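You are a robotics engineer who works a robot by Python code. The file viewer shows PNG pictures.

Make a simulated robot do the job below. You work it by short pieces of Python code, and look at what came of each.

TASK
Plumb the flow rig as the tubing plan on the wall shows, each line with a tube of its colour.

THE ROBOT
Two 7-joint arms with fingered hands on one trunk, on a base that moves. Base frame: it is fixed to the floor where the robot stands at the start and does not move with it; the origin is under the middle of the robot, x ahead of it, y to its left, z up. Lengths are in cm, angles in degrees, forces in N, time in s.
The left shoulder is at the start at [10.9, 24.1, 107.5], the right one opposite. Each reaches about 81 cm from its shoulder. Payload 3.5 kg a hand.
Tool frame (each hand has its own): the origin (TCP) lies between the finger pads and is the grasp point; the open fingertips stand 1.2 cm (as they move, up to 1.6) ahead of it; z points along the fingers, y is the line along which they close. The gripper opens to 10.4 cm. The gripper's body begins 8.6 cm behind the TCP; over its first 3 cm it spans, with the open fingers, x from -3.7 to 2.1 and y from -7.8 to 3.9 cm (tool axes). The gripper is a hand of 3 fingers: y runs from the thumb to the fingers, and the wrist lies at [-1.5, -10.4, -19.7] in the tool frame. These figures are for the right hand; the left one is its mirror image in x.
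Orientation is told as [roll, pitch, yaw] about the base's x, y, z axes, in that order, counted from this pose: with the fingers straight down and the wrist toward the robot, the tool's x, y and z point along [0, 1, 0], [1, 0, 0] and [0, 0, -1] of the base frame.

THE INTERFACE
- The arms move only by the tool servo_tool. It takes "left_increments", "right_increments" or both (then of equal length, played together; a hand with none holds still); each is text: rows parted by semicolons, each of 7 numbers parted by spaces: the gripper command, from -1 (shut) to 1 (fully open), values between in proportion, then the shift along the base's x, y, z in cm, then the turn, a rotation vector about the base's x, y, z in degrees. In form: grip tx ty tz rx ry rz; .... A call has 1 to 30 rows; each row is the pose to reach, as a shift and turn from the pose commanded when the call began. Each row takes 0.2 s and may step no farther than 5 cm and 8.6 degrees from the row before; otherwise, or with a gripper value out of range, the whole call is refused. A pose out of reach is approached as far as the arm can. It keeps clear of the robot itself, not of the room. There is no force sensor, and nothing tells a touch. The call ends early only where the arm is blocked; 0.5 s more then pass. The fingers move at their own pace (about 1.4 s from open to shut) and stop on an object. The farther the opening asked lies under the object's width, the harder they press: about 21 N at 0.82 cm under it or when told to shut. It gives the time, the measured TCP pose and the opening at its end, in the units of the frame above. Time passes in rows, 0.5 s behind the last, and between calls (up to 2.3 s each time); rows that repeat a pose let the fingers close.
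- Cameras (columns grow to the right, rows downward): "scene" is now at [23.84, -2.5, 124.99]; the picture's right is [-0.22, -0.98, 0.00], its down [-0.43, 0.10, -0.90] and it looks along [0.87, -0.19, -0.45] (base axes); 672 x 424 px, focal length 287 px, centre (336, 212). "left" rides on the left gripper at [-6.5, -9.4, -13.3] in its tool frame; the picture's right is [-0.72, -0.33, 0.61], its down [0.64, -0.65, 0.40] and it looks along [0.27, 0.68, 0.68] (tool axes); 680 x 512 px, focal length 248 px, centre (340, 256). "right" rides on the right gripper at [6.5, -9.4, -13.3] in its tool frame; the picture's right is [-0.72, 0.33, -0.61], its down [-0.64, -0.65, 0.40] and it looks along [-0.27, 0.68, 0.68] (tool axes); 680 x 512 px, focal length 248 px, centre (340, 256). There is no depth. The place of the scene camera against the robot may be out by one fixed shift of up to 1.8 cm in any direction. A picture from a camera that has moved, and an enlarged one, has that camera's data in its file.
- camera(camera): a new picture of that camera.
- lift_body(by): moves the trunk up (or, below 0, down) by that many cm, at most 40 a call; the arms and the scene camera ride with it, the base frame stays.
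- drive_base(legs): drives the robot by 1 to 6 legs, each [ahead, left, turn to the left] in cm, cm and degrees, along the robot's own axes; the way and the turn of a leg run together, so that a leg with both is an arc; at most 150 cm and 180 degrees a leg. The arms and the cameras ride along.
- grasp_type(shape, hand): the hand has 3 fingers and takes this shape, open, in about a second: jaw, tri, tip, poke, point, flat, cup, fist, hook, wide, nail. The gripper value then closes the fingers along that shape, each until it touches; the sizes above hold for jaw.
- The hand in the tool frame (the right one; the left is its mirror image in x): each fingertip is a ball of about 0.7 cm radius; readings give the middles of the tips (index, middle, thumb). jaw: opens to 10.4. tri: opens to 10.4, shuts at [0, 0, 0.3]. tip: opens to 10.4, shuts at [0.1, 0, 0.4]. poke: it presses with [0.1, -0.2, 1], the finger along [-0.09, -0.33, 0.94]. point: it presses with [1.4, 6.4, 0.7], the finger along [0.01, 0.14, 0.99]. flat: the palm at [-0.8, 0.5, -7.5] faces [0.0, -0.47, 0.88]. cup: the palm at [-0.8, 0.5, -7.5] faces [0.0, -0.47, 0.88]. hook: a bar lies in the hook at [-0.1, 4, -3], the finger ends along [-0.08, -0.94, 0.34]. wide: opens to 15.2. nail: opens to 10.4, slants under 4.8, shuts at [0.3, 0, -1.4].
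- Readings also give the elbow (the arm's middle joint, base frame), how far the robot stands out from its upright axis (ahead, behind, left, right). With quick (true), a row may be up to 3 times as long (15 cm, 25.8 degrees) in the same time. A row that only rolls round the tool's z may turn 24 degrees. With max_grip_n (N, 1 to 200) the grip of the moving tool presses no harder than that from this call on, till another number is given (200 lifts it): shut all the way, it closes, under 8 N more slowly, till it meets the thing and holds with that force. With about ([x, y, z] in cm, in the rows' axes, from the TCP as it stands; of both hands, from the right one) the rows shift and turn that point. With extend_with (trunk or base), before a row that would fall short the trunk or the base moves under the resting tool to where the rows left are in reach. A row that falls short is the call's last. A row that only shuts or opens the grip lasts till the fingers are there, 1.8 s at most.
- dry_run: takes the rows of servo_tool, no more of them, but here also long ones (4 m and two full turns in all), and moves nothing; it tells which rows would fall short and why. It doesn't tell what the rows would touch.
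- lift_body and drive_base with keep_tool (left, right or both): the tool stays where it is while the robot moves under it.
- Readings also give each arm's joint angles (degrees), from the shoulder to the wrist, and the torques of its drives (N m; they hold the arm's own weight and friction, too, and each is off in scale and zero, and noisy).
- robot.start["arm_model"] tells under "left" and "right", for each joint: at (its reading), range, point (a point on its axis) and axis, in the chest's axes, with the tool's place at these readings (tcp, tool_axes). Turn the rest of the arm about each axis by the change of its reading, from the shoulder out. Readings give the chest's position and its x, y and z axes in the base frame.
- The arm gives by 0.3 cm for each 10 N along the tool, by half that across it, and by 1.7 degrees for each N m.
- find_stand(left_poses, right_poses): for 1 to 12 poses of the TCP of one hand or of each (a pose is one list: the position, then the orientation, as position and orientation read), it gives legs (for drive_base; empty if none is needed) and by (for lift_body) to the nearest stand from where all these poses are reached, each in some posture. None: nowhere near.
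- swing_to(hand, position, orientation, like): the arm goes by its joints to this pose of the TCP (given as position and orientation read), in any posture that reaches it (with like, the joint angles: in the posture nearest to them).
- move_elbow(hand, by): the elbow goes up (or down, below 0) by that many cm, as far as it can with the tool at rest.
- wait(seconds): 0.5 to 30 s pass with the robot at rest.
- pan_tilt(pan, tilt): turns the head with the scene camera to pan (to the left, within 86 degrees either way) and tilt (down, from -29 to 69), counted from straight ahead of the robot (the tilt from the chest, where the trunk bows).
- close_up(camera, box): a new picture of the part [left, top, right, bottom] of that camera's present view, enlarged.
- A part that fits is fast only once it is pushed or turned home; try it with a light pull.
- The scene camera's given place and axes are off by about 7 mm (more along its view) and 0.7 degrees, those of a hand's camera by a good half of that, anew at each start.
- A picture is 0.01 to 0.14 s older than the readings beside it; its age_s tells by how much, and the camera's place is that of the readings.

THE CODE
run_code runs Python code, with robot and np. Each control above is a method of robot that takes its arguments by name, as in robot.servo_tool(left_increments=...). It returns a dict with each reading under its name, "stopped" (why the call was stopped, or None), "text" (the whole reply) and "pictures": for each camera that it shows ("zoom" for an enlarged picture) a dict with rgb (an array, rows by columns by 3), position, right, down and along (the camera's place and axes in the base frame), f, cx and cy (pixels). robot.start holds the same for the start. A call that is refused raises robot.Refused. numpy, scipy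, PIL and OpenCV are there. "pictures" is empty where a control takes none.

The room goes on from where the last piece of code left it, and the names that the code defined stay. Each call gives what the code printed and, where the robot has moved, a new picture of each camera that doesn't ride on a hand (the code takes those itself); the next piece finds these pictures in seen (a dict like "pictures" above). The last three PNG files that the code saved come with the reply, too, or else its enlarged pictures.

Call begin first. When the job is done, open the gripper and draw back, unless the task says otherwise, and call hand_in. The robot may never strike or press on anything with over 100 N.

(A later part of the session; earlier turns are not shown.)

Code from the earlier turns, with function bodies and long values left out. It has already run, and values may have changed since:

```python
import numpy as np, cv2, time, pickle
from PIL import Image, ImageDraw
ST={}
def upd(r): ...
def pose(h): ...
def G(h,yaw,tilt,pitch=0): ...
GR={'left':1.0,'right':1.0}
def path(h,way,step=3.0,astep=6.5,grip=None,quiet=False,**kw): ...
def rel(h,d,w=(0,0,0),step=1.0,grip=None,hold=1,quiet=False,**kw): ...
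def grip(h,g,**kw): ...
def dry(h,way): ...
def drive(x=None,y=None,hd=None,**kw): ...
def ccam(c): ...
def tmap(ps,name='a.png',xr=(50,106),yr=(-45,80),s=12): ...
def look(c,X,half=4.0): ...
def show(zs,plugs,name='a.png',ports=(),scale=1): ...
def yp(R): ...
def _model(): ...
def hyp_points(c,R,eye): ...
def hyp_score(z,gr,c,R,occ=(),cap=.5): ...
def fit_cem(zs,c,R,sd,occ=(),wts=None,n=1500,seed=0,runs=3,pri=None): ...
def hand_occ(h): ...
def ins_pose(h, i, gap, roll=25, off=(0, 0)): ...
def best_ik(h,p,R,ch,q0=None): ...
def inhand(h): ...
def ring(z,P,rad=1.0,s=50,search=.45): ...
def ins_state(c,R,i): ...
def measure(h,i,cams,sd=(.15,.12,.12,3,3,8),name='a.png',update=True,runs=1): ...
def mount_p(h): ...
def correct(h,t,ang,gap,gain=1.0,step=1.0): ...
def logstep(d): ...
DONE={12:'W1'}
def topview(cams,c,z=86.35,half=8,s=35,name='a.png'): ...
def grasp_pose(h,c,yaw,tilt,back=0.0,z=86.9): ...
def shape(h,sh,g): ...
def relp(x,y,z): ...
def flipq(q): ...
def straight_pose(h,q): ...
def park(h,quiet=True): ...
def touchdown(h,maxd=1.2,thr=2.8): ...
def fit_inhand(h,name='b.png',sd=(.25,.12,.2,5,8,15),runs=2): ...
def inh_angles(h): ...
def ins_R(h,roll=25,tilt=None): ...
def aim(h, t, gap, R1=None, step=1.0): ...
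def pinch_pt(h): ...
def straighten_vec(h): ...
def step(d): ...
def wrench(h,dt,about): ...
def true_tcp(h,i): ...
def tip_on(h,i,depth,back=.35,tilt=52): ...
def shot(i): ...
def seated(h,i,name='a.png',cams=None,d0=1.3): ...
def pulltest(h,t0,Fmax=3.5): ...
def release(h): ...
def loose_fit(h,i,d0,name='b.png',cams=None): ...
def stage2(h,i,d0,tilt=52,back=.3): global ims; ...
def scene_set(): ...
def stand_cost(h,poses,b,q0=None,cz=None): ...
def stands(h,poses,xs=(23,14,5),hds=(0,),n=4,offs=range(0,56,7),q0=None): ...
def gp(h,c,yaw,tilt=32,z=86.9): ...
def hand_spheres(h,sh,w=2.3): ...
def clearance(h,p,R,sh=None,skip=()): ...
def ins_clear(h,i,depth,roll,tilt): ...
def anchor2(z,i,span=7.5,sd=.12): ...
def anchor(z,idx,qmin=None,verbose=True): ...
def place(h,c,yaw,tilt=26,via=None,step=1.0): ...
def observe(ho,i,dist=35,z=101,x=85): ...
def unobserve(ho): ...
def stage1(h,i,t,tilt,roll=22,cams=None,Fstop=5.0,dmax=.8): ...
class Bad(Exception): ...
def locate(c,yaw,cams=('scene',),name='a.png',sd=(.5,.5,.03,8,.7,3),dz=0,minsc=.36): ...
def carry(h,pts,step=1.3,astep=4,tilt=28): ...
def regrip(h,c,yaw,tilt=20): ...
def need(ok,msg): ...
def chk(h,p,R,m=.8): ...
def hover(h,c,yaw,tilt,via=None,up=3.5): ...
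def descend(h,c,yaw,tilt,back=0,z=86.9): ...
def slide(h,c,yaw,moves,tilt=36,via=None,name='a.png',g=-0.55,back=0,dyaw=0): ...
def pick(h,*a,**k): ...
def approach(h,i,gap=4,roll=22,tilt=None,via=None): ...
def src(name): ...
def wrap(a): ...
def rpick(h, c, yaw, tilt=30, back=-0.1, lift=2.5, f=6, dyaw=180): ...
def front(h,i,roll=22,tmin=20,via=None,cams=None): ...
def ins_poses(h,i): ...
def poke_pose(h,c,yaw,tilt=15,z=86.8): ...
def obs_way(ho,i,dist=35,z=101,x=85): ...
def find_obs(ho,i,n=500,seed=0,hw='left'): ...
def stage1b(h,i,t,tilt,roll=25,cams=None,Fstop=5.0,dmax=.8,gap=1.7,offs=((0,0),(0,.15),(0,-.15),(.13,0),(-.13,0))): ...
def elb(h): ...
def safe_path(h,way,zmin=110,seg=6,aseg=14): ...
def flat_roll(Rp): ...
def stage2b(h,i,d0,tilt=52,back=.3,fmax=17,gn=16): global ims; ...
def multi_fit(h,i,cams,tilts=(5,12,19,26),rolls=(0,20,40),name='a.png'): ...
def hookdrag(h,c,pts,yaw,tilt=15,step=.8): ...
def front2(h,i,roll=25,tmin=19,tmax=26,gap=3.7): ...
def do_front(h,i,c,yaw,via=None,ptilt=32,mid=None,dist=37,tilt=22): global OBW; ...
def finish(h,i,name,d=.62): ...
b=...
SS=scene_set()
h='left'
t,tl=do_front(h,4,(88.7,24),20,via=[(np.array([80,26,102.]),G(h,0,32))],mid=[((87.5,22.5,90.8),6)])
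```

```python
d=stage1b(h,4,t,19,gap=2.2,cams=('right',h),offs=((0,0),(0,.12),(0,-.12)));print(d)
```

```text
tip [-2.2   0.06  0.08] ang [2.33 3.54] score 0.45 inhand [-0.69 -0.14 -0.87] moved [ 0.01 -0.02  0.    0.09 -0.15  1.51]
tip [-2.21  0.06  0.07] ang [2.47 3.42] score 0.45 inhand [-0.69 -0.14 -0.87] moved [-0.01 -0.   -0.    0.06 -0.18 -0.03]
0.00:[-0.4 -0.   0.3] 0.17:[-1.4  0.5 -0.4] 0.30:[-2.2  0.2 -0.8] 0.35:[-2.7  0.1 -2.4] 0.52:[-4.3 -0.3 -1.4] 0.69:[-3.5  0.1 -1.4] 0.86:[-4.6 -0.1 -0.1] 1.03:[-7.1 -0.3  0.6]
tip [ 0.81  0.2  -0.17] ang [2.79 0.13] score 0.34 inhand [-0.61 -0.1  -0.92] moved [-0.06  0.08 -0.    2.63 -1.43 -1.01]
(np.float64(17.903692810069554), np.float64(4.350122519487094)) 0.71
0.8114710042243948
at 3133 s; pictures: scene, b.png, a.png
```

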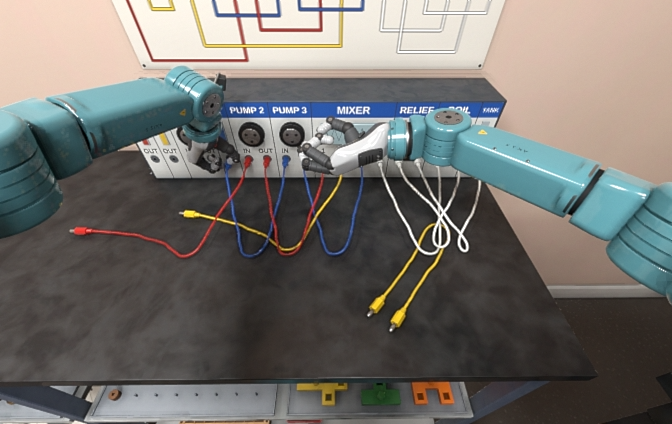

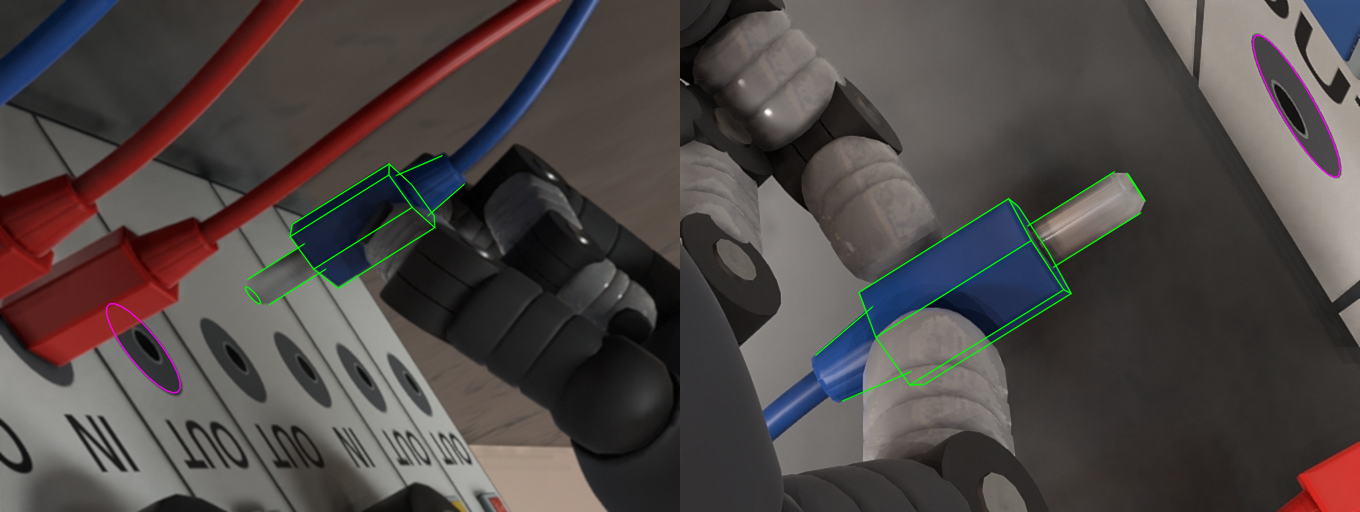

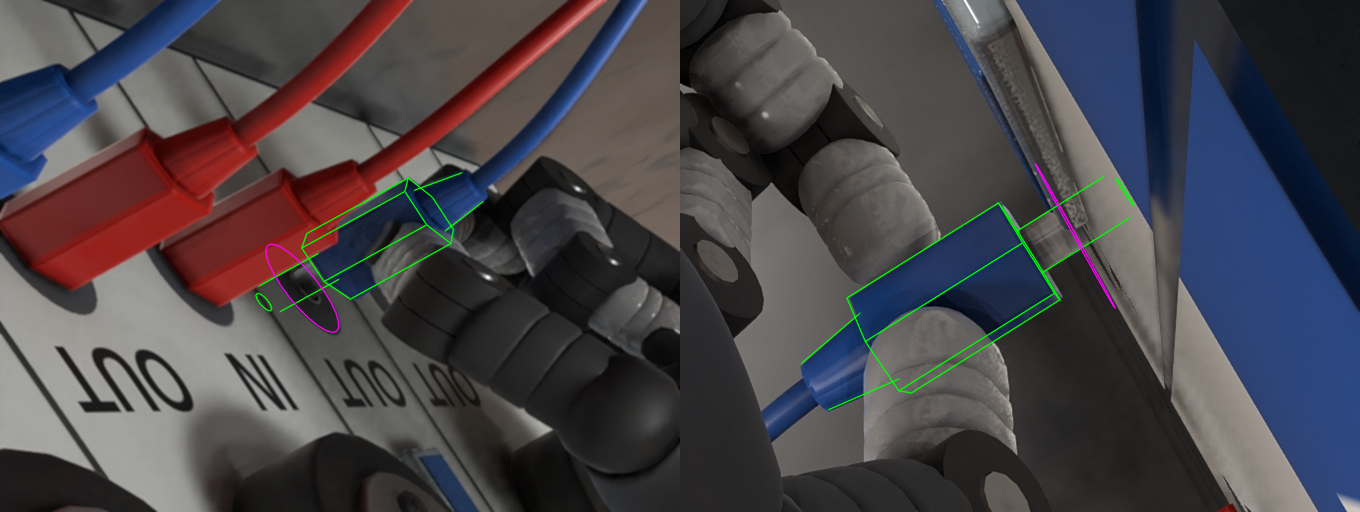

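```python
ok=finish(h,4,'B2')
```

```text
right at [ 69.96 -15.68 114.03] elbow [ 42.21 -53.6  126.77] [137.8, 66.6, -119.8, 131.4, -106.9, 32.7, -77.7]
loose: depth 0.65 [ 0.04 -0.03] [3.63 0.18] score 0.41
roll -3.971945064107075 2.0
(0.24, 'tdip-cone5')
off [-0.03 -0.07 -0.02] [1262, 0.262]
[1.1 0.1 0.2] w1.00 0.82:[-2.4 -0.2 -0.3] 0.99:[-6.1  0.4 -0.5] 1.16:[-9.2 -0.7 -0.5] 1.33:[-10.6  -0.6  -1.1] 1.50:[-13.9  -0.9  -0.7] 1.67:[-9.2 -0.4 -0.9] 1.84:[-11.6  -1.5  -0.3] 2.01:[-16.2  -1.2  -0.6] w 1.04
pull [np.float64(-2.0), np.float64(0.4), np.float64(1.6), np.float64(4.3)] back 1.07
port 4 depth 1.36 [ 0.01 -0.05] [ 0.17 -1.12] score 0.37 [[1283, 0.278]]
held True
True
right at [ 70.77 -38.93 115.61] elbow [ 37.38 -55.41 125.56] [147.3, 75.5, -115.1, 128.5, -111.4, 90.1, -61.1]
at 3196 s; pictures: scene, b.png, c.png, a.png
```

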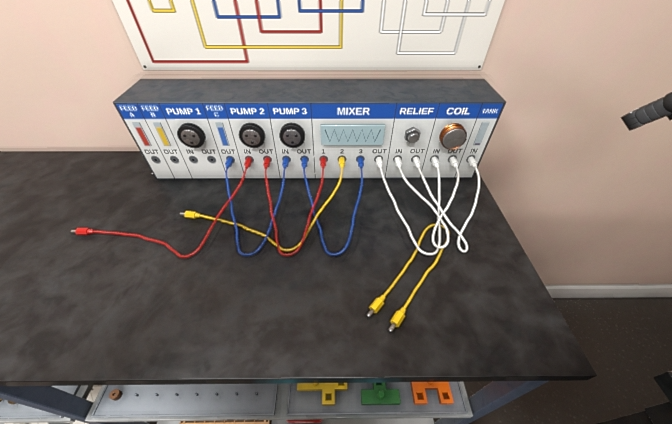

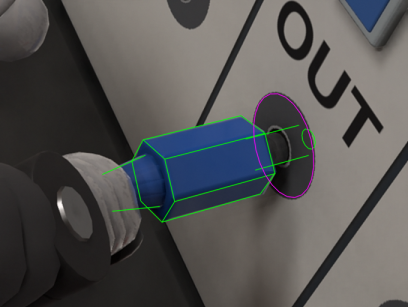

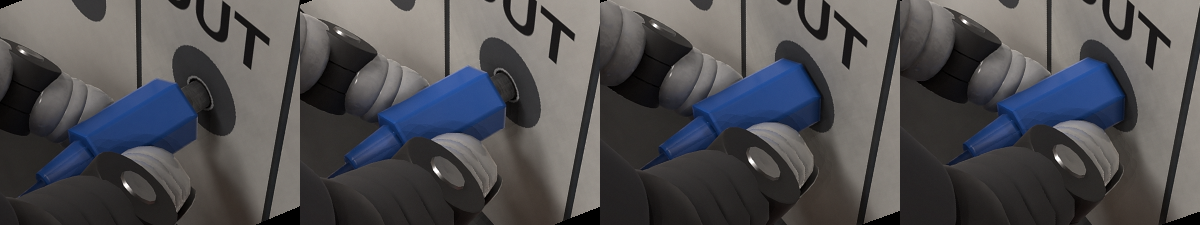

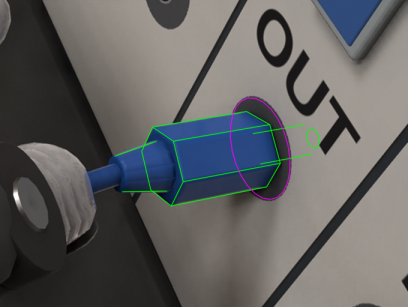

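```python
print(DONE)
sv=ST['left_shape'];ST['left_shape']='nail'
for c_,y_ in(((85,27),50),((85,27),58),((84,27),60),((86,27),45)): print(c_,y_,[clearance('left',*grasp_pose('left',c_,y_,t_,.45)) for t_ in(32,37)])
ST['left_shape']=sv
h='right'
drive(21,20,0)
shape(h,'tip',-.55)
safe_path(h,[(np.array([78,3,106.]),G(h,55,34)),(np.array([82,22,97.]),G(h,82,36))],zmin=104,seg=10,aseg=20)
slide(h,(83.3,27.4),84,[((85.5,27.5),45),((85.2,26.8),20)])
rel(h,[-3,-1,1],quiet=True)
c,yaw=locate((85.3,27),50,(h,),'b.png',sd=(.6,.6,.1,14,4,10));topview([h],c,half=10,s=30,name='c.png')
```

```text
{12: 'W1', 13: 'W2', 14: 'W3', 15: 'W1', 16: 'W2', 17: 'W3', 11: 'B1', 10: 'Y1', 9: 'R1', 8: 'B1', 7: 'B2', 6: 'R1', 5: 'R2', 4: 'B2'}
(85, 27) 50 [(2.1, 'cam-pump'), (2.19, 'cam-pump')]
(85, 27) 58 [(1.17, 'cam-panel'), (1.78, 'cam-pump')]
(84, 27) 60 [(1.93, 'cam-panel'), (2.46, 'cam-pump')]
(86, 27) 45 [(1.54, 'cam-pump'), (1.81, 'cam-pump')]
base [20.68 19.7   0.3 ] None
right at [81.69 21.98 96.98] elbow [ 56.81 -11.88 122.13] [107.3, 20.4, -115.6, 90.7, -132.1, 36.0, -58.5]
plug [83.12 27.09 86.73] yaw,pitch [82.76  0.17] score 0.58
touch cmd 86.88 z 87.18 [-2.2  -1.93  6.82]
dz 0.12 widths [0.58, 0.58, 0.56]
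plug [85.54 27.22 86.75] yaw,pitch [68.41 -1.85] score 0.61
at 3231 s; pictures: scene, a.png, b.png, c.png
```

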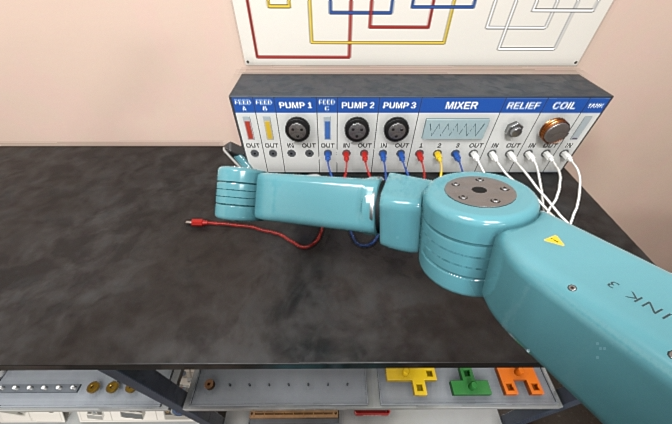

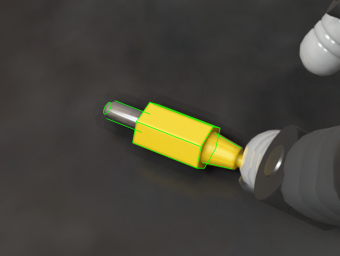

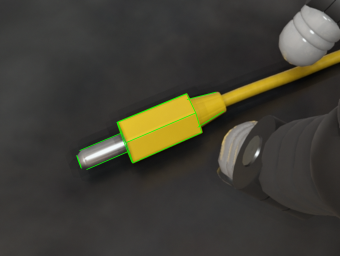

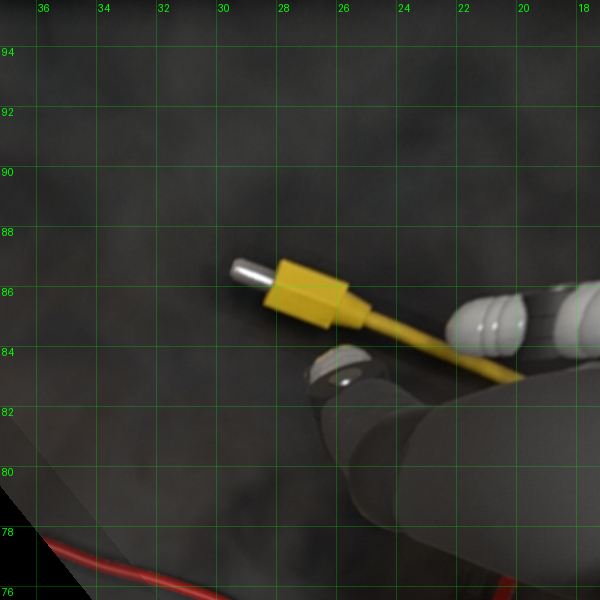

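```python
sv=ST['left_shape'];ST['left_shape']='nail'
for c_,y_ in(((85.5,27.2),58),((85.5,27.2),63),((84.5,27.5),62),((84.5,27.5),67),((83.3,27.5),66),((83.3,27.5),72)): print(c_,y_,[clearance('left',*grasp_pose('left',c_,y_,t_,.45)) for t_ in(33,37)],[stand_cost('left',[gp('left',c_,y_,36)],b_)[0].round(2) for b_ in((23,-6,-10),(20,-7,-20))])
ST['left_shape']=sv
```

```text
(85.5, 27.2) 58 [(0.8, 'cam-panel'), (1.34, 'cam-panel')] [np.float64(0.19), np.float64(0.1)]
(85.5, 27.2) 63 [(0.06, 'wrist-pump'), (0.51, 'wrist-pump')] [np.float64(0.3), np.float64(0.15)]
(84.5, 27.5) 62 [(1.32, 'wrist-pump'), (1.78, 'wrist-pump')] [np.float64(0.26), np.float64(0.16)]
(84.5, 27.5) 67 [(-0.01, 'wrist-pump'), (0.37, 'wrist-pump')] [np.float64(0.4), np.float64(0.21)]
(83.3, 27.5) 66 [(1.45, 'wrist-pump'), (1.85, 'wrist-pump')] [np.float64(0.36), np.float64(0.23)]
(83.3, 27.5) 72 [(-0.11, 'wrist-pump'), (0.2, 'wrist-pump')] [np.float64(0.55), np.float64(0.31)]
at 3231 s; pictures: none, as the robot has not moved
```

```python
path(h,[(pose(h)[0]+[-4,-3,9],G(h,25,32))],quiet=True);park(h)
h='left'
drive(22.5,-3,-8)
OBW=obs_way('right',3,37);print(dry('right',OBW)[:150])
safe_path('right',[OBW[0]],zmin=110,seg=8,aseg=18)
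shape(h,'nail',-.55)
safe_path(h,[(np.array([79,27,102.]),G(h,10,34)),(np.array([82,24,94.]),G(h,56,36))],zmin=104,seg=10,aseg=20)
hover(h,(85.5,27.2),58,36,up=4)
c,yaw=locate((85.5,27.2),68,(h,),'a.png',sd=(.5,.5,.05,8,2,6));print(ST['left_joint angles'],clearance(h,*grasp_pose(h,c,58,36,.45)))
z=look('scene',[88,22,92],14);Image.fromarray(z['rgb']).save('b.png')
```

```text
base [23.02 -2.36 -8.2 ] None
every row is in reach
right fingertips at the last pose, as now bent (base frame): [[81.8, -16.8, 105.2], [78.6, -21.4, 106.2], [83.7, -20.0, 106.4]]
right at [ 69.99 -11.42 114.05] elbow [ 44.56 -50.65 124.64] [115.4, 48.8, -94.7, 123.5, -111.9, 39.6, -73.9]
left at [82.07 24.03 94.02] elbow [ 63.1   24.1  118.86] [101.6, 20.0, -119.4, 61.3, -94.4, 112.2, 23.6]
plug [85.49 27.05 86.73] yaw,pitch [69.2   0.47] score 0.51
[94.0, 13.7, -120.5, 44.7, -96.4, 107.6, 17.3] (1.22, 'cam-panel')
at 3257 s; pictures: scene, a.png, b.png
```

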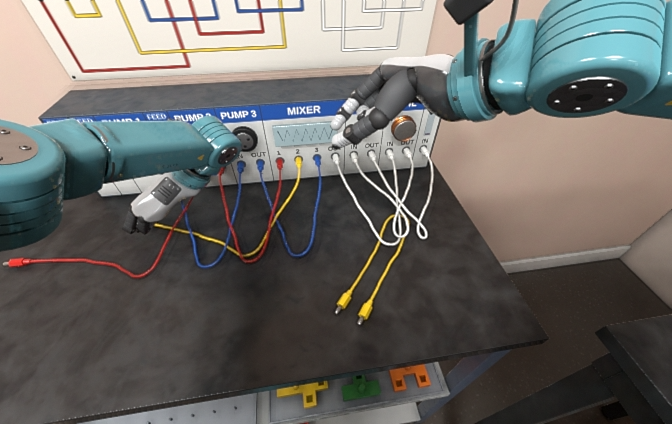

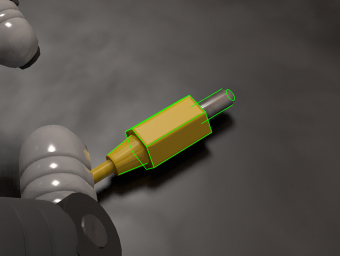

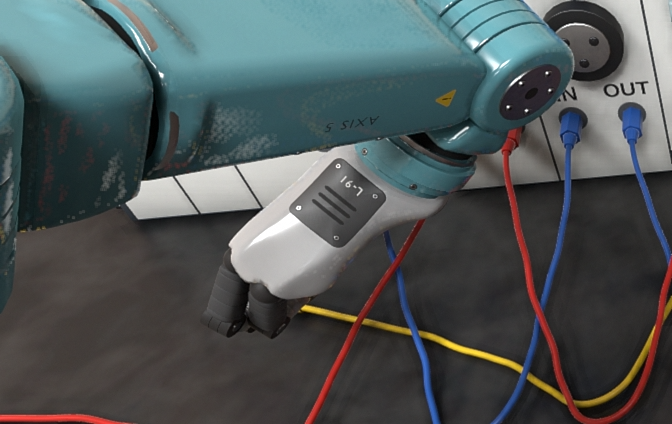

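```python
pick(h,c,59,tilt=36,located=True,back=.35,lift=1.5)
grip(h,-1,max_grip_n=11,quiet=True)
carry(h,[((86.5,27,90),35),((87.5,26.5,90.8),12)],tilt=31)
approach(h,3,roll=25,tilt=22)
safe_path('right',OBW[1:],zmin=106,seg=8,aseg=25)
t0=inh_angles(h)[0];t,ang=multi_fit(h,3,('right',h),tilts=(t0-24,t0-18,t0-12,t0-6),rolls=(0,30))
print('w',ST[h+'_width'],[ins_clear(h,3,.7,25,x) for x in(19,22)])
```

```text
touch cmd 85.11 z 85.52 [ 0.75 -0.49  4.5 ]
dz 0.05 widths [1.1, 1.07, 0.9]
inhand [-0.54 -0.23 -0.88] tilt 28.1 side 1.4 scores [np.float64(0.49), np.float64(0.49)] w 0.9
carry True w 0.71
q [106.0, 47.7, -114.9, 81.5, -105.5, 67.7, -31.8] w 0.7
right at [ 84.48   4.74 105.85] elbow [ 55.44 -31.68 110.58] [83.0, 5.6, -81.4, 51.9, -20.3, 48.4, -19.3]
0.461 16.07511108202416 30 tilt 14.7 side 2.8 [-0.54 -0.19 -0.88] (array([-4.08,  0.15,  0.64]), array([4.13, 6.18]))
0.460 16.07511108202416 0 tilt 14.7 side 2.6 [-0.53 -0.19 -0.89] (array([-4.09,  0.14,  0.64]), array([3.94, 6.22]))
0.455 10.075111082024161 30 tilt 14.5 side 2.9 [-0.54 -0.19 -0.88] (array([-4.08,  0.15,  0.64]), array([4.27, 6.27]))
0.453 10.075111082024161 0 tilt 14.6 side 2.6 [-0.53 -0.19 -0.88] (array([-4.09,  0.14,  0.65]), array([3.95, 6.33]))
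0.446 22.07511108202416 30 tilt 15.2 side 3.1 [-0.55 -0.2  -0.9 ] (array([-4.07,  0.15,  0.64]), array([4.18, 5.61]))
w 0.7 [(0.63, 'tdip-plug4'), (0.63, 'tdip-plug4')]
at 3294 s; pictures: scene, b.png, a.png
```

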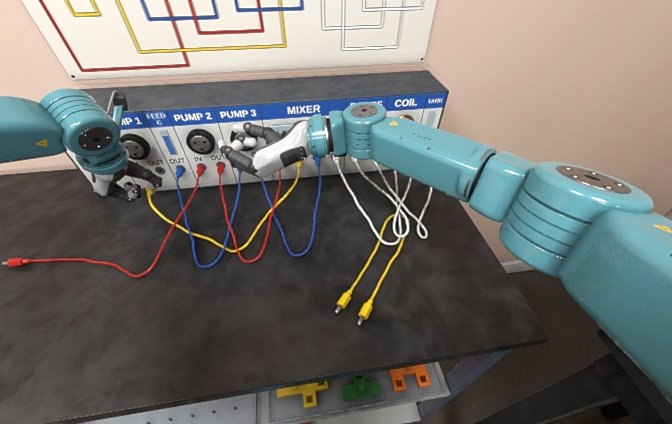

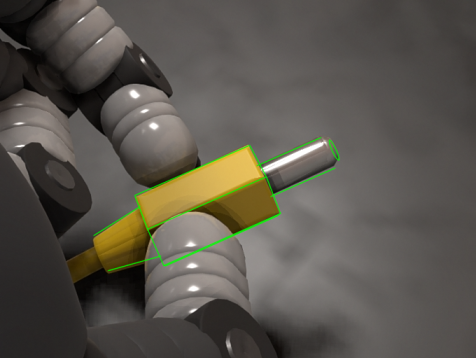

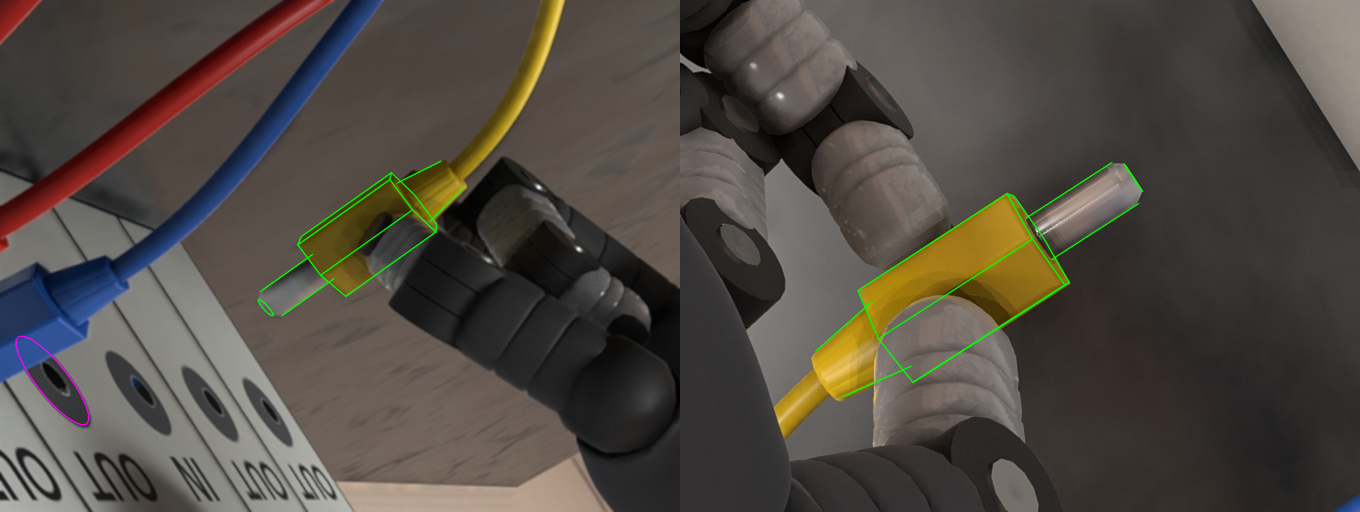

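```python
d=stage1b(h,3,t,19,gap=2.2,cams=('right',h),offs=((0,0),(0,.12),(0,-.12)));print(d)
```

```text
tip [-2.31  0.11  0.11] ang [2.48 3.98] score 0.48 inhand [-0.58 -0.16 -0.86] moved [ 0.05 -0.01 -0.02  0.44 -0.34 -0.11]
tip [-2.31  0.11  0.12] ang [2.46 4.  ] score 0.48 inhand [-0.58 -0.16 -0.86] moved [-0.    0.    0.   -0.01  0.02 -0.06]
0.00:[-0.1 -0.3 -0.1] 0.17:[-0.8 -0.3  0.3] 0.30:[-1.7 -0.8 -0.9] 0.35:[-2.2 -0.6 -1.6] 0.40:[-3.3 -1.5 -1.8] 0.57:[-3.1 -1.1 -1.3] 0.74:[-4.5 -1.2 -1.7] 0.91:[-5.5 -1.2 -1.5]
tip [ 0.73 -0.04 -0.08] ang [2.23 1.15] score 0.35 inhand [-0.58 -0.15 -0.91] moved [ 0.02  0.09  0.02  2.72 -0.6  -6.46]
(np.float64(17.18544134533974), np.float64(4.310174532456131)) 0.66
0.7343099130576071
at 3309 s; pictures: scene, b.png, a.png
```

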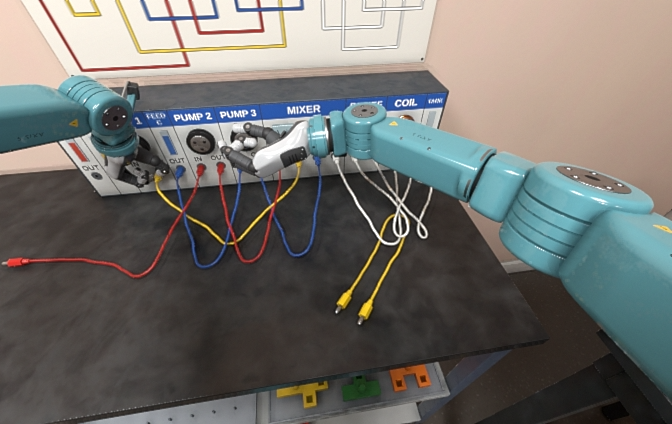

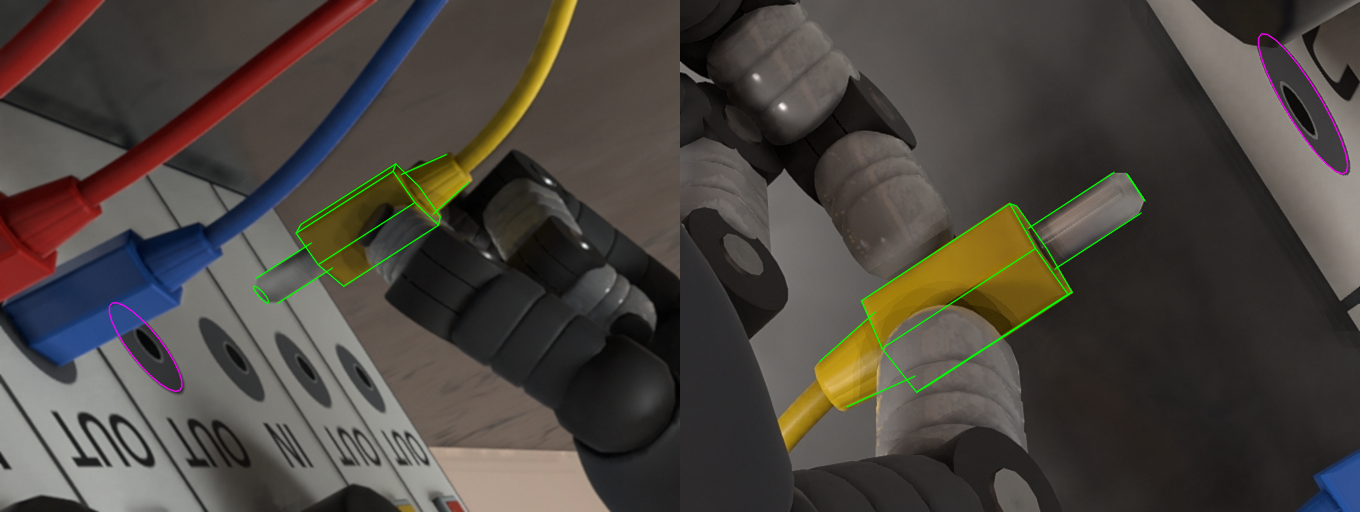

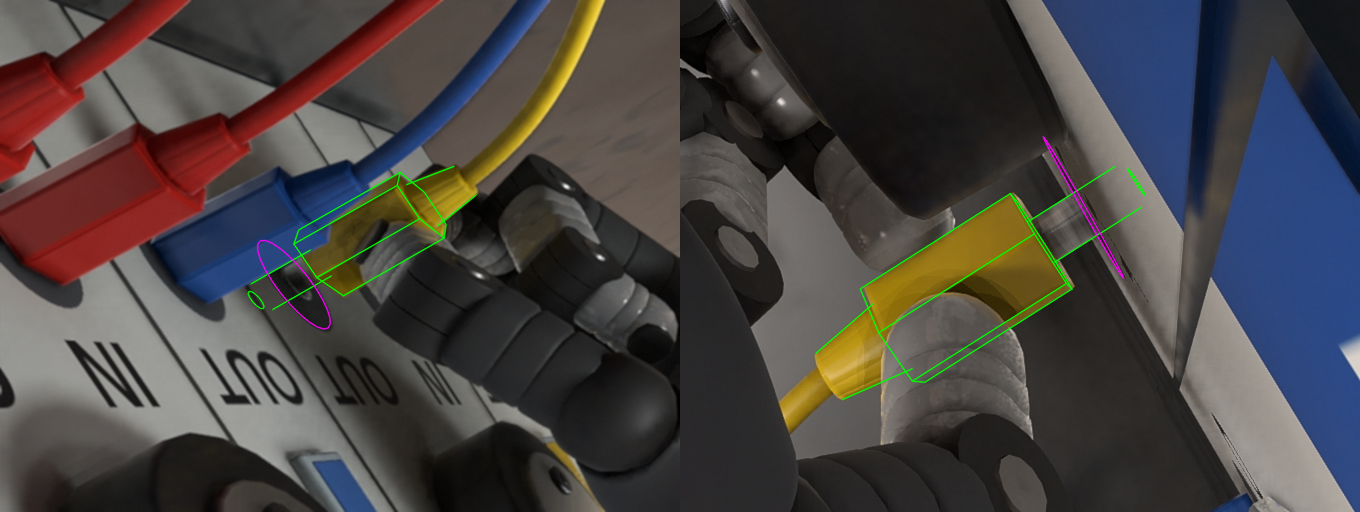

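```python
ok=finish(h,3,'Y1')
```

```text
right at [ 70.01 -11.23 114.01] elbow [ 44.65 -51.15 123.28] [110.1, 48.8, -89.3, 124.1, -113.5, 43.1, -74.3]
loose: depth 0.66 [ 0.03 -0.03] [ 4.11 -0.42] score 0.37
roll -1.973004073923292 2.0
(0.22, 'tdip-cone4')
off [0.08 0.11 0.15] [1489, 0.255]
[-2.6  0.8 -1.7] w0.93 0.83:[-4.5 -1.3 -0.1] 1.00:[-7.8 -1.1 -0.1] 1.17:[-10.9  -1.2   0.6] 1.34:[-12.7  -1.2   0.6] 1.51:[-11.1  -1.2   0.5] 1.68:[-11.2  -0.3  -0. ] 1.85:[-14.4  -0.3   0.5] 2.02:[-19.3  -0.4   0.4] w 0.88
pull [np.float64(-2.2), np.float64(3.2), np.float64(7.8)] back 1.05
port 3 depth 1.34 [-0.03 -0.07] [1.5  0.02] score 0.34 [[1535, 0.301]]
held True
True
right at [ 65.31 -44.88 115.92] elbow [ 31.45 -56.97 122.83] [121.9, 76.0, -85.3, 128.1, -114.0, 96.9, -63.9]
at 3374 s; pictures: scene, b.png, c.png, a.png
```

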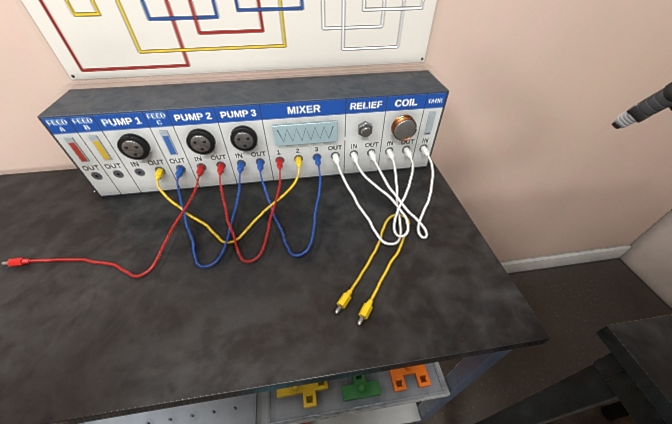

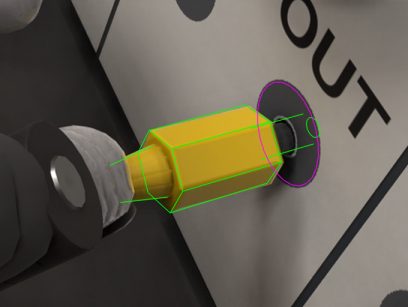

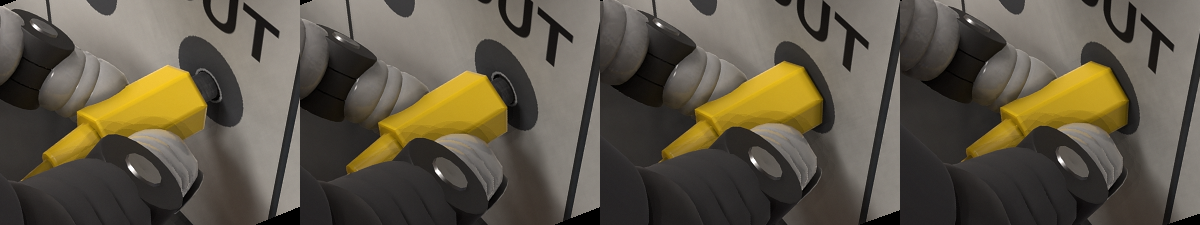

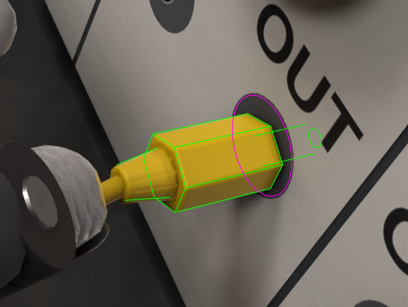

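```python
print(DONE)
drive(hd=0)
P=[gp(h,(61.1,-12.8),-37,36),gp(h,(59,0),-70,36),gp(h,(59,15),-85,36)]
for b_ in((0,-7,0),(5,-7,0),(0,0,0),(-4,-5,0)): print(b_,stand_cost(h,P,b_))
drive(1,-5,0)
shape(h,'tip',.25)
hover(h,(61.1,-12.8),-37,36,via=[(np.array([56,5,104.]),G(h,-35,34))],up=4.5)
c1,y1=locate((62.3,-11.3),143,(h,),'a.png');c2,y2=locate((59.9,-14.3),143,(h,),'b.png')
print(ST['left_fingertips'],ST['left_width']);topview([h],(65,-15),half=12,s=25,name='c.png')
```

```text
{12: 'W1', 13: 'W2', 14: 'W3', 15: 'W1', 16: 'W2', 17: 'W3', 11: 'B1', 10: 'Y1', 9: 'R1', 8: 'B1', 7: 'B2', 6: 'R1', 5: 'R2', 4: 'B2', 3: 'Y1'}
base [22.79 -2.55  0.6 ] None
(0, -7, 0) (np.float64(1.091480940556721), [[94, -8, -119, 70, -137, 75, -16], [104, 26, -131, 100, -161, 42, -24], [106, 49, -135, 92, -161, 5, -49]])
(5, -7, 0) (np.float64(1000.2302539215323), [[95, -7, -119, 83, -138, 83, -8]])
(0, 0, 0) (np.float64(0.8687599384689659), [[85, -21, -109, 48, -143, 76, -27], [95, 19, -117, 94, -156, 50, -35], [103, 42, -129, 95, -159, 15, -49]])
(-4, -5, 0) (np.float64(1.3552112147550974), [[91, -15, -118, 50, -134, 67, -26], [102, 21, -128, 88, -154, 36, -31], [106, 40, -136, 82, -161, 1, -43]])
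base [ 0.9  -4.84 -0.4 ] None
plug [ 62.31 -11.28  86.72] yaw,pitch [139.43  -0.09] score 0.58
plug [ 60.03 -14.47  86.71] yaw,pitch [143.2    0.06] score 0.57
[[-0.05, 3.89, 0.35], [0.91, -0.38, -4.77], [-0.03, -3.99, 0.29]] 6.51
at 3384 s; pictures: scene, a.png, b.png, c.png
```

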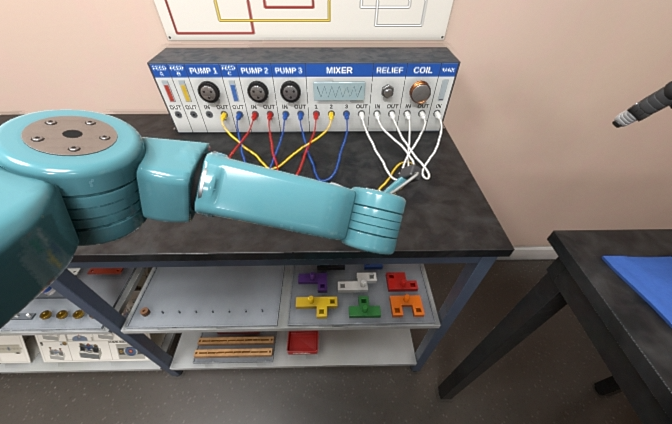

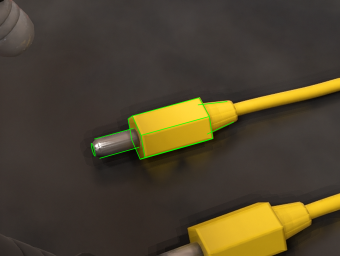

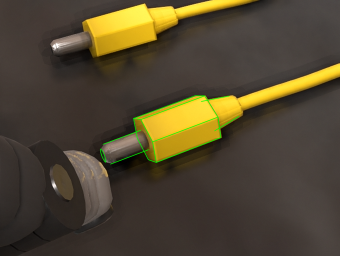

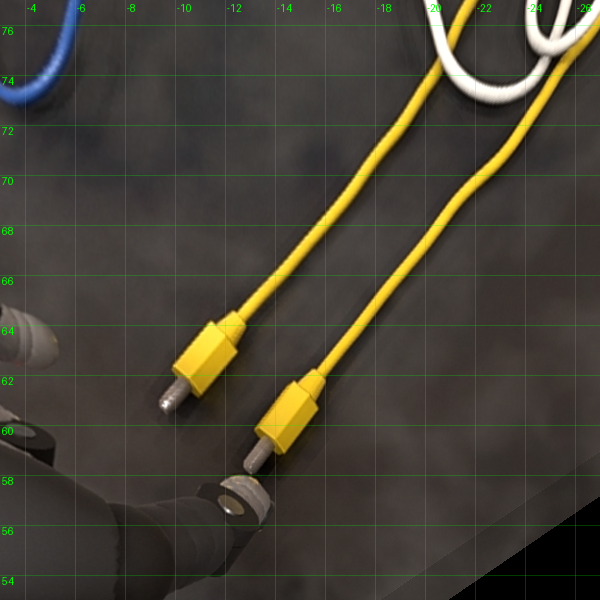

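```python
cm=(c1+c2)/2
dz=descend(h,cm,-37,36,-.3);print(dz)
grip(h,-1,max_grip_n=3,quiet=True);upd(robot.wait(seconds=1));rel(h,[0,0,.12],quiet=True);print(ST['left_width'],ST['left_fingertips'])
z=look(h,cm,4);Image.fromarray(z['rgb']).save('a.png')
```

```text
touch cmd 86.92 z 87.10 [0.71 0.82 4.67]
0.04476857158965686
1.87 [[-0.11, 1.44, 0.51], [0.87, -0.4, -5.15], [-0.13, -2.39, 0.27]]
at 3398 s; pictures: scene, a.png
```

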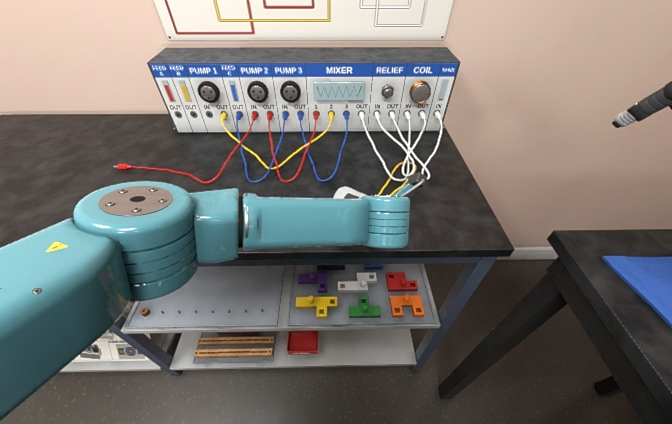

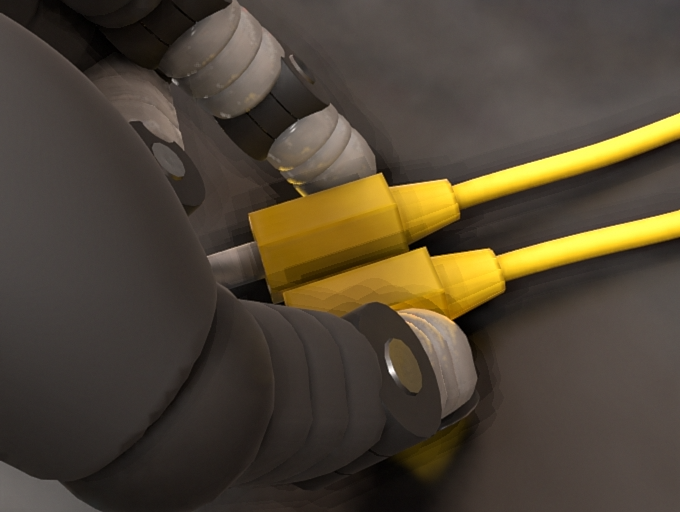

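```python
def drag(h,c,yaw,moves,z):
    c=np.array(c[:2],float);W=[]
    for q,y2 in moves:
        d=np.array([q[0]-c[0],q[1]-c[1],0]);n=max(1,int(np.ceil(np.linalg.norm(d)/5)))
        for j in range(n):
            r=rel(h,d/n+[0,0,np.clip((z-pose(h)[0][2])*.6,-.12,.12)],[0,0,(y2-yaw)/n],step=.6,quiet=True,hold=0);need(not r['stopped'],'stopped');W.append((ST[h+'_width'],round(float(pose(h)[0][2]-z),2)))
            need(ST[h+'_width']>.3,'lost')
        c=np.array(q,float);yaw=y2
    print(W,pose(h)[0],ST[h+'_joint angles']);return c,yaw
zD=pose(h)[0][2]+.05
cc,yy=drag(h,cm,-37,[((58.5,-6),-55),((58,3),-72),((59,12),-82)],zD)
z=look('scene',[65,-8,87],20);Image.fromarray(z['rgb']).save('b.png')
f=ccam(h);Image.fromarray(f['rgb']).save('a.png')
```

```text
[(2.0, 0.01), (2.05, 0.14), (2.07, -0.03), (2.07, -0.01), (2.07, 0.05), (2.11, 0.05)] [59.21 11.87 87.25] [94.0, 49.5, -115.8, 97.8, -147.0, 21.0, -67.8]
at 3412 s; pictures: scene, b.png, a.png
```

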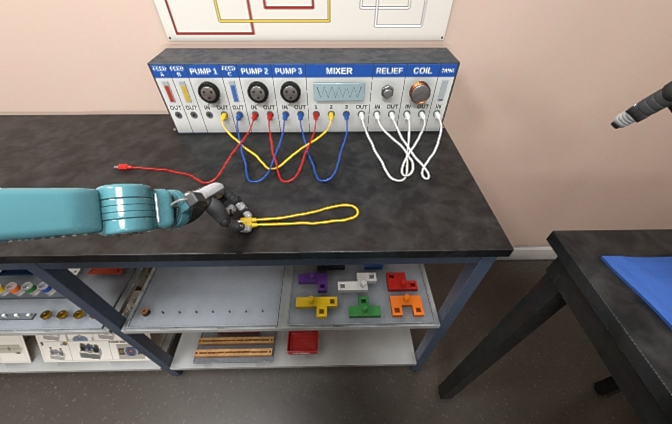

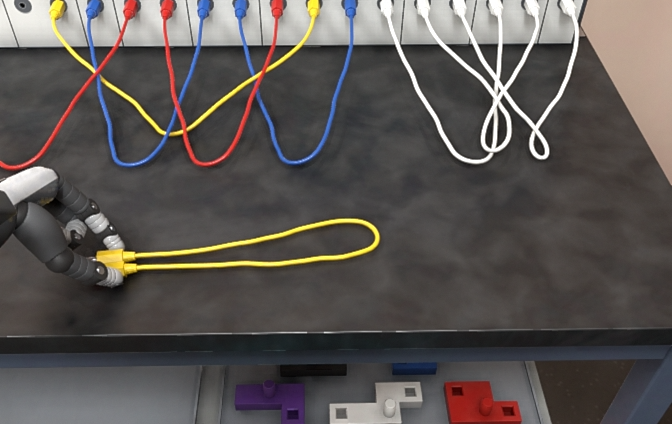

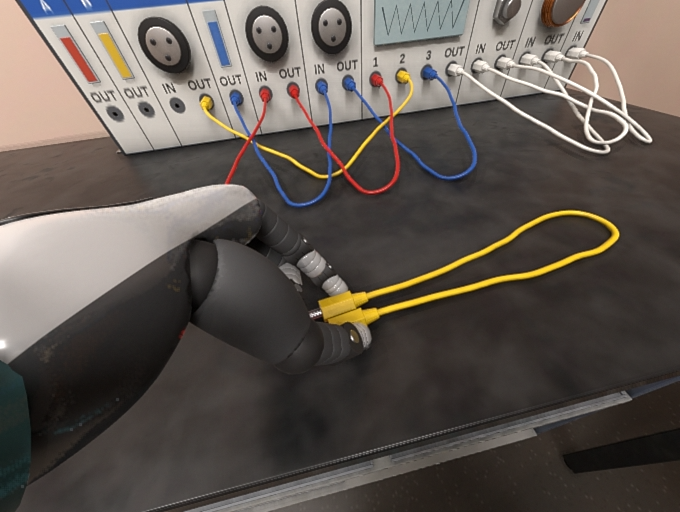

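```python
for b_ in((2,35,0),(6,42,0),(2,28,0)): print(b_,stand_cost(h,[gp(h,(59,12),-82,36),gp(h,(57,30),-90,36),gp(h,(63,49),-103,36)],b_))
drive(3,30,0,keep_tool='left');print(pose(h)[0],ST['left_width'],ST['left_joint angles'])
cc=pose(h)[0][:2]
cc,yy=drag(h,cc,yy,[((56.5,25),-85),((57.5,36),-95)],zD)
```

```text
(2, 35, 0) (np.float64(0.9293834610411339), [[90, -20, -118, 53, -137, 38, -50], [98, 16, -123, 94, -157, 33, -40], [105, 32, -139, 75, -160, -14, -50]])
(6, 42, 0) (np.float64(1002.8004274295735), [])
(2, 28, 0) (np.float64(1.2216715623177454), [[93, -5, -118, 73, -146, 41, -42], [99, 28, -124, 100, -161, 29, -42], [105, 38, -141, 71, -162, -23, -52]])
base [ 2.5  30.65  0.1 ] None
[59.21 12.82 87.28] 2.12 [82.6, -5.0, -101.7, 69.1, -150.1, 48.3, -57.2]
[(2.13, -0.1), (2.14, 0.11), (2.04, 0.1), (2.11, 0.05), (2.11, 0.11), (2.14, 0.04)] [57.57 35.89 87.24] [90.6, 37.4, -111.5, 99.1, -146.3, 24.5, -71.8]
at 3434 s; pictures: scene
```

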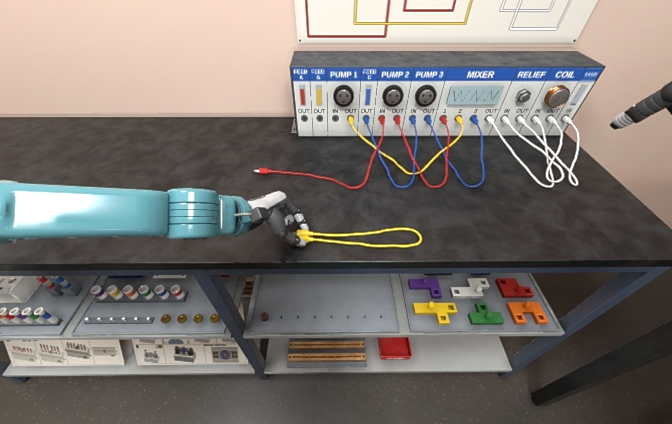

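```python
drive(8,55,0,keep_tool='left');print(pose(h)[0],ST['left_width'],ST['left_joint angles'])
cc=pose(h)[0][:2]
cc,yy=drag(h,cc,yy,[((60,44),-102),((64,50),-110)],zD)
grip(h,.1,quiet=True,max_grip_n=200);upd(robot.wait(seconds=1));rel(h,[0,0,4],quiet=True)
path(h,[(pose(h)[0]+[2,14,12],G(h,-65,32))],quiet=True);park(h)
SS=scene_set();tmap(SS,'a.png',(48,100),(5,75),14)
```

```text
base [ 7.83 55.78 -0.1 ] None
[57.27 36.72 87.13] 1.98 [81.5, 0.0, -101.8, 83.5, -152.2, 47.2, -61.5]
[(1.94, 0.13), (2.01, 0.01), (2.04, -0.02), (2.04, 0.04)] [64.04 49.95 87.24] [101.7, 11.9, -129.7, 78.4, -111.7, 3.9, -92.2]
at 3459 s; pictures: scene, a.png
```

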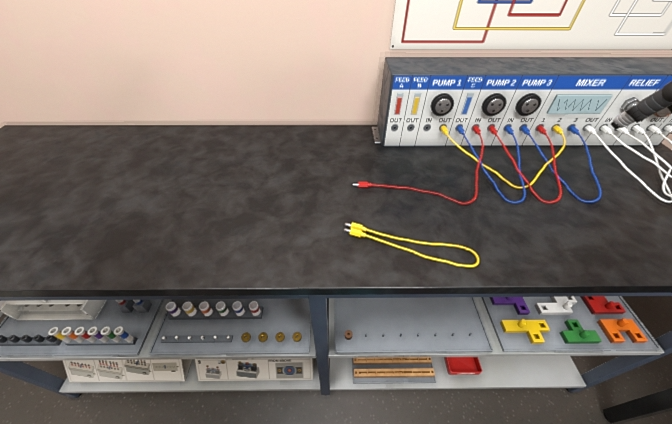

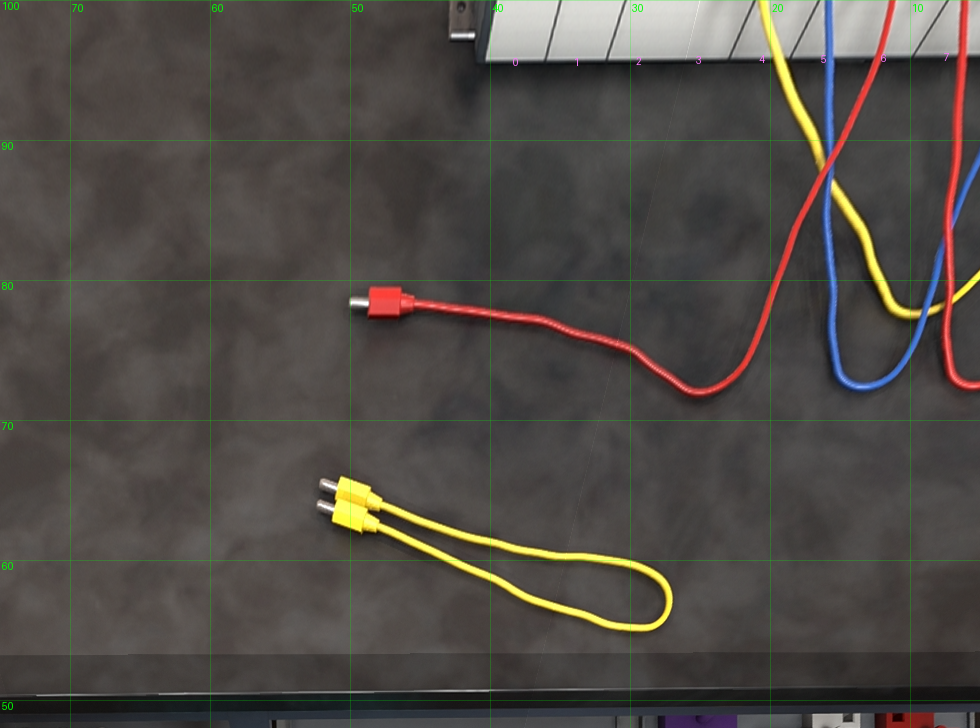

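```python
upd(robot.grasp_type(shape='poke',hand=h));GR[h]=1;grip(h,1,quiet=True,max_grip_n=200)
drive(5,32,0)
p,R=poke_pose(h,(58.7,36.5),-45)
path(h,[(p+[0,6,12],R),(p+[0,0,4],R)])
topview([h,'scene'],(60,40),half=10,s=26)
```

```text
base [ 5.45 32.69  0.9 ] None
left p [58.16 36.76 90.93] w 0.01 q [ 103.   10. -113.  100. -124.   87.  -34.] elb [ 42.  60. 120.]
["left joints allow a turn about the tool's z of: [150.0, -250.0]"]
  err 0.36 cm 0.3 deg
at 3467 s; pictures: scene, a.png
```

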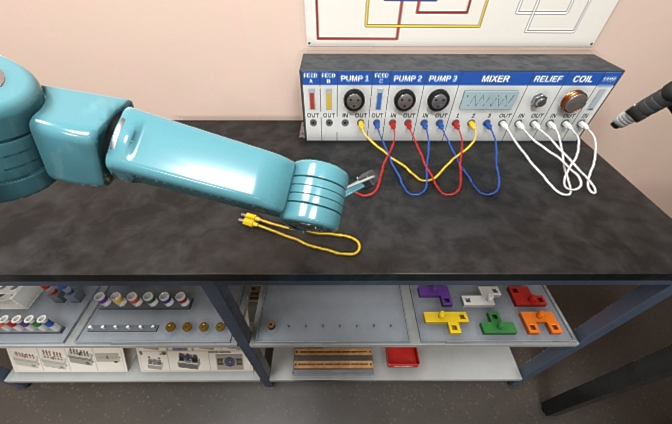

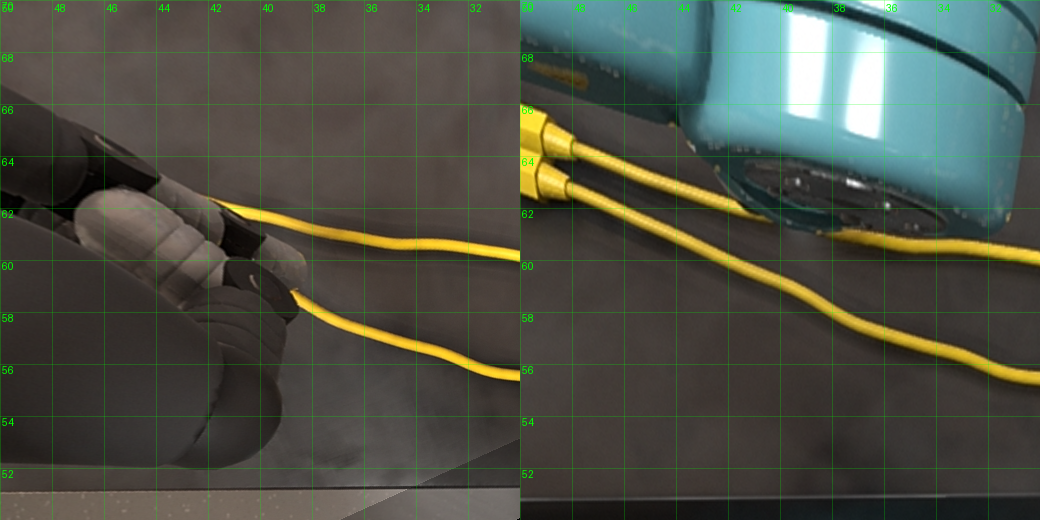

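```python
hookdrag(h,(59,36.5),[(61.3,41.5),(63.6,45.5),(68.5,44.5)],-45,15,step=.5)
path(h,[(pose(h)[0]+[0,18,14],G(h,-45,28))],quiet=True);park(h)
SS=scene_set();tmap(SS,'a.png',(48,100),(5,75),14)
```

```text
touch cmd 86.89 z 87.04 [1.68 0.08 3.59]
dz -0.019227142301787126
[np.float64(0.09), np.float64(0.09), np.float64(0.07), np.float64(0.05), np.float64(0.02)] [98.6, 15.5, -116.3, 78.4, -126.3, 68.5, -51.3]
at 3493 s; pictures: scene, a.png
```

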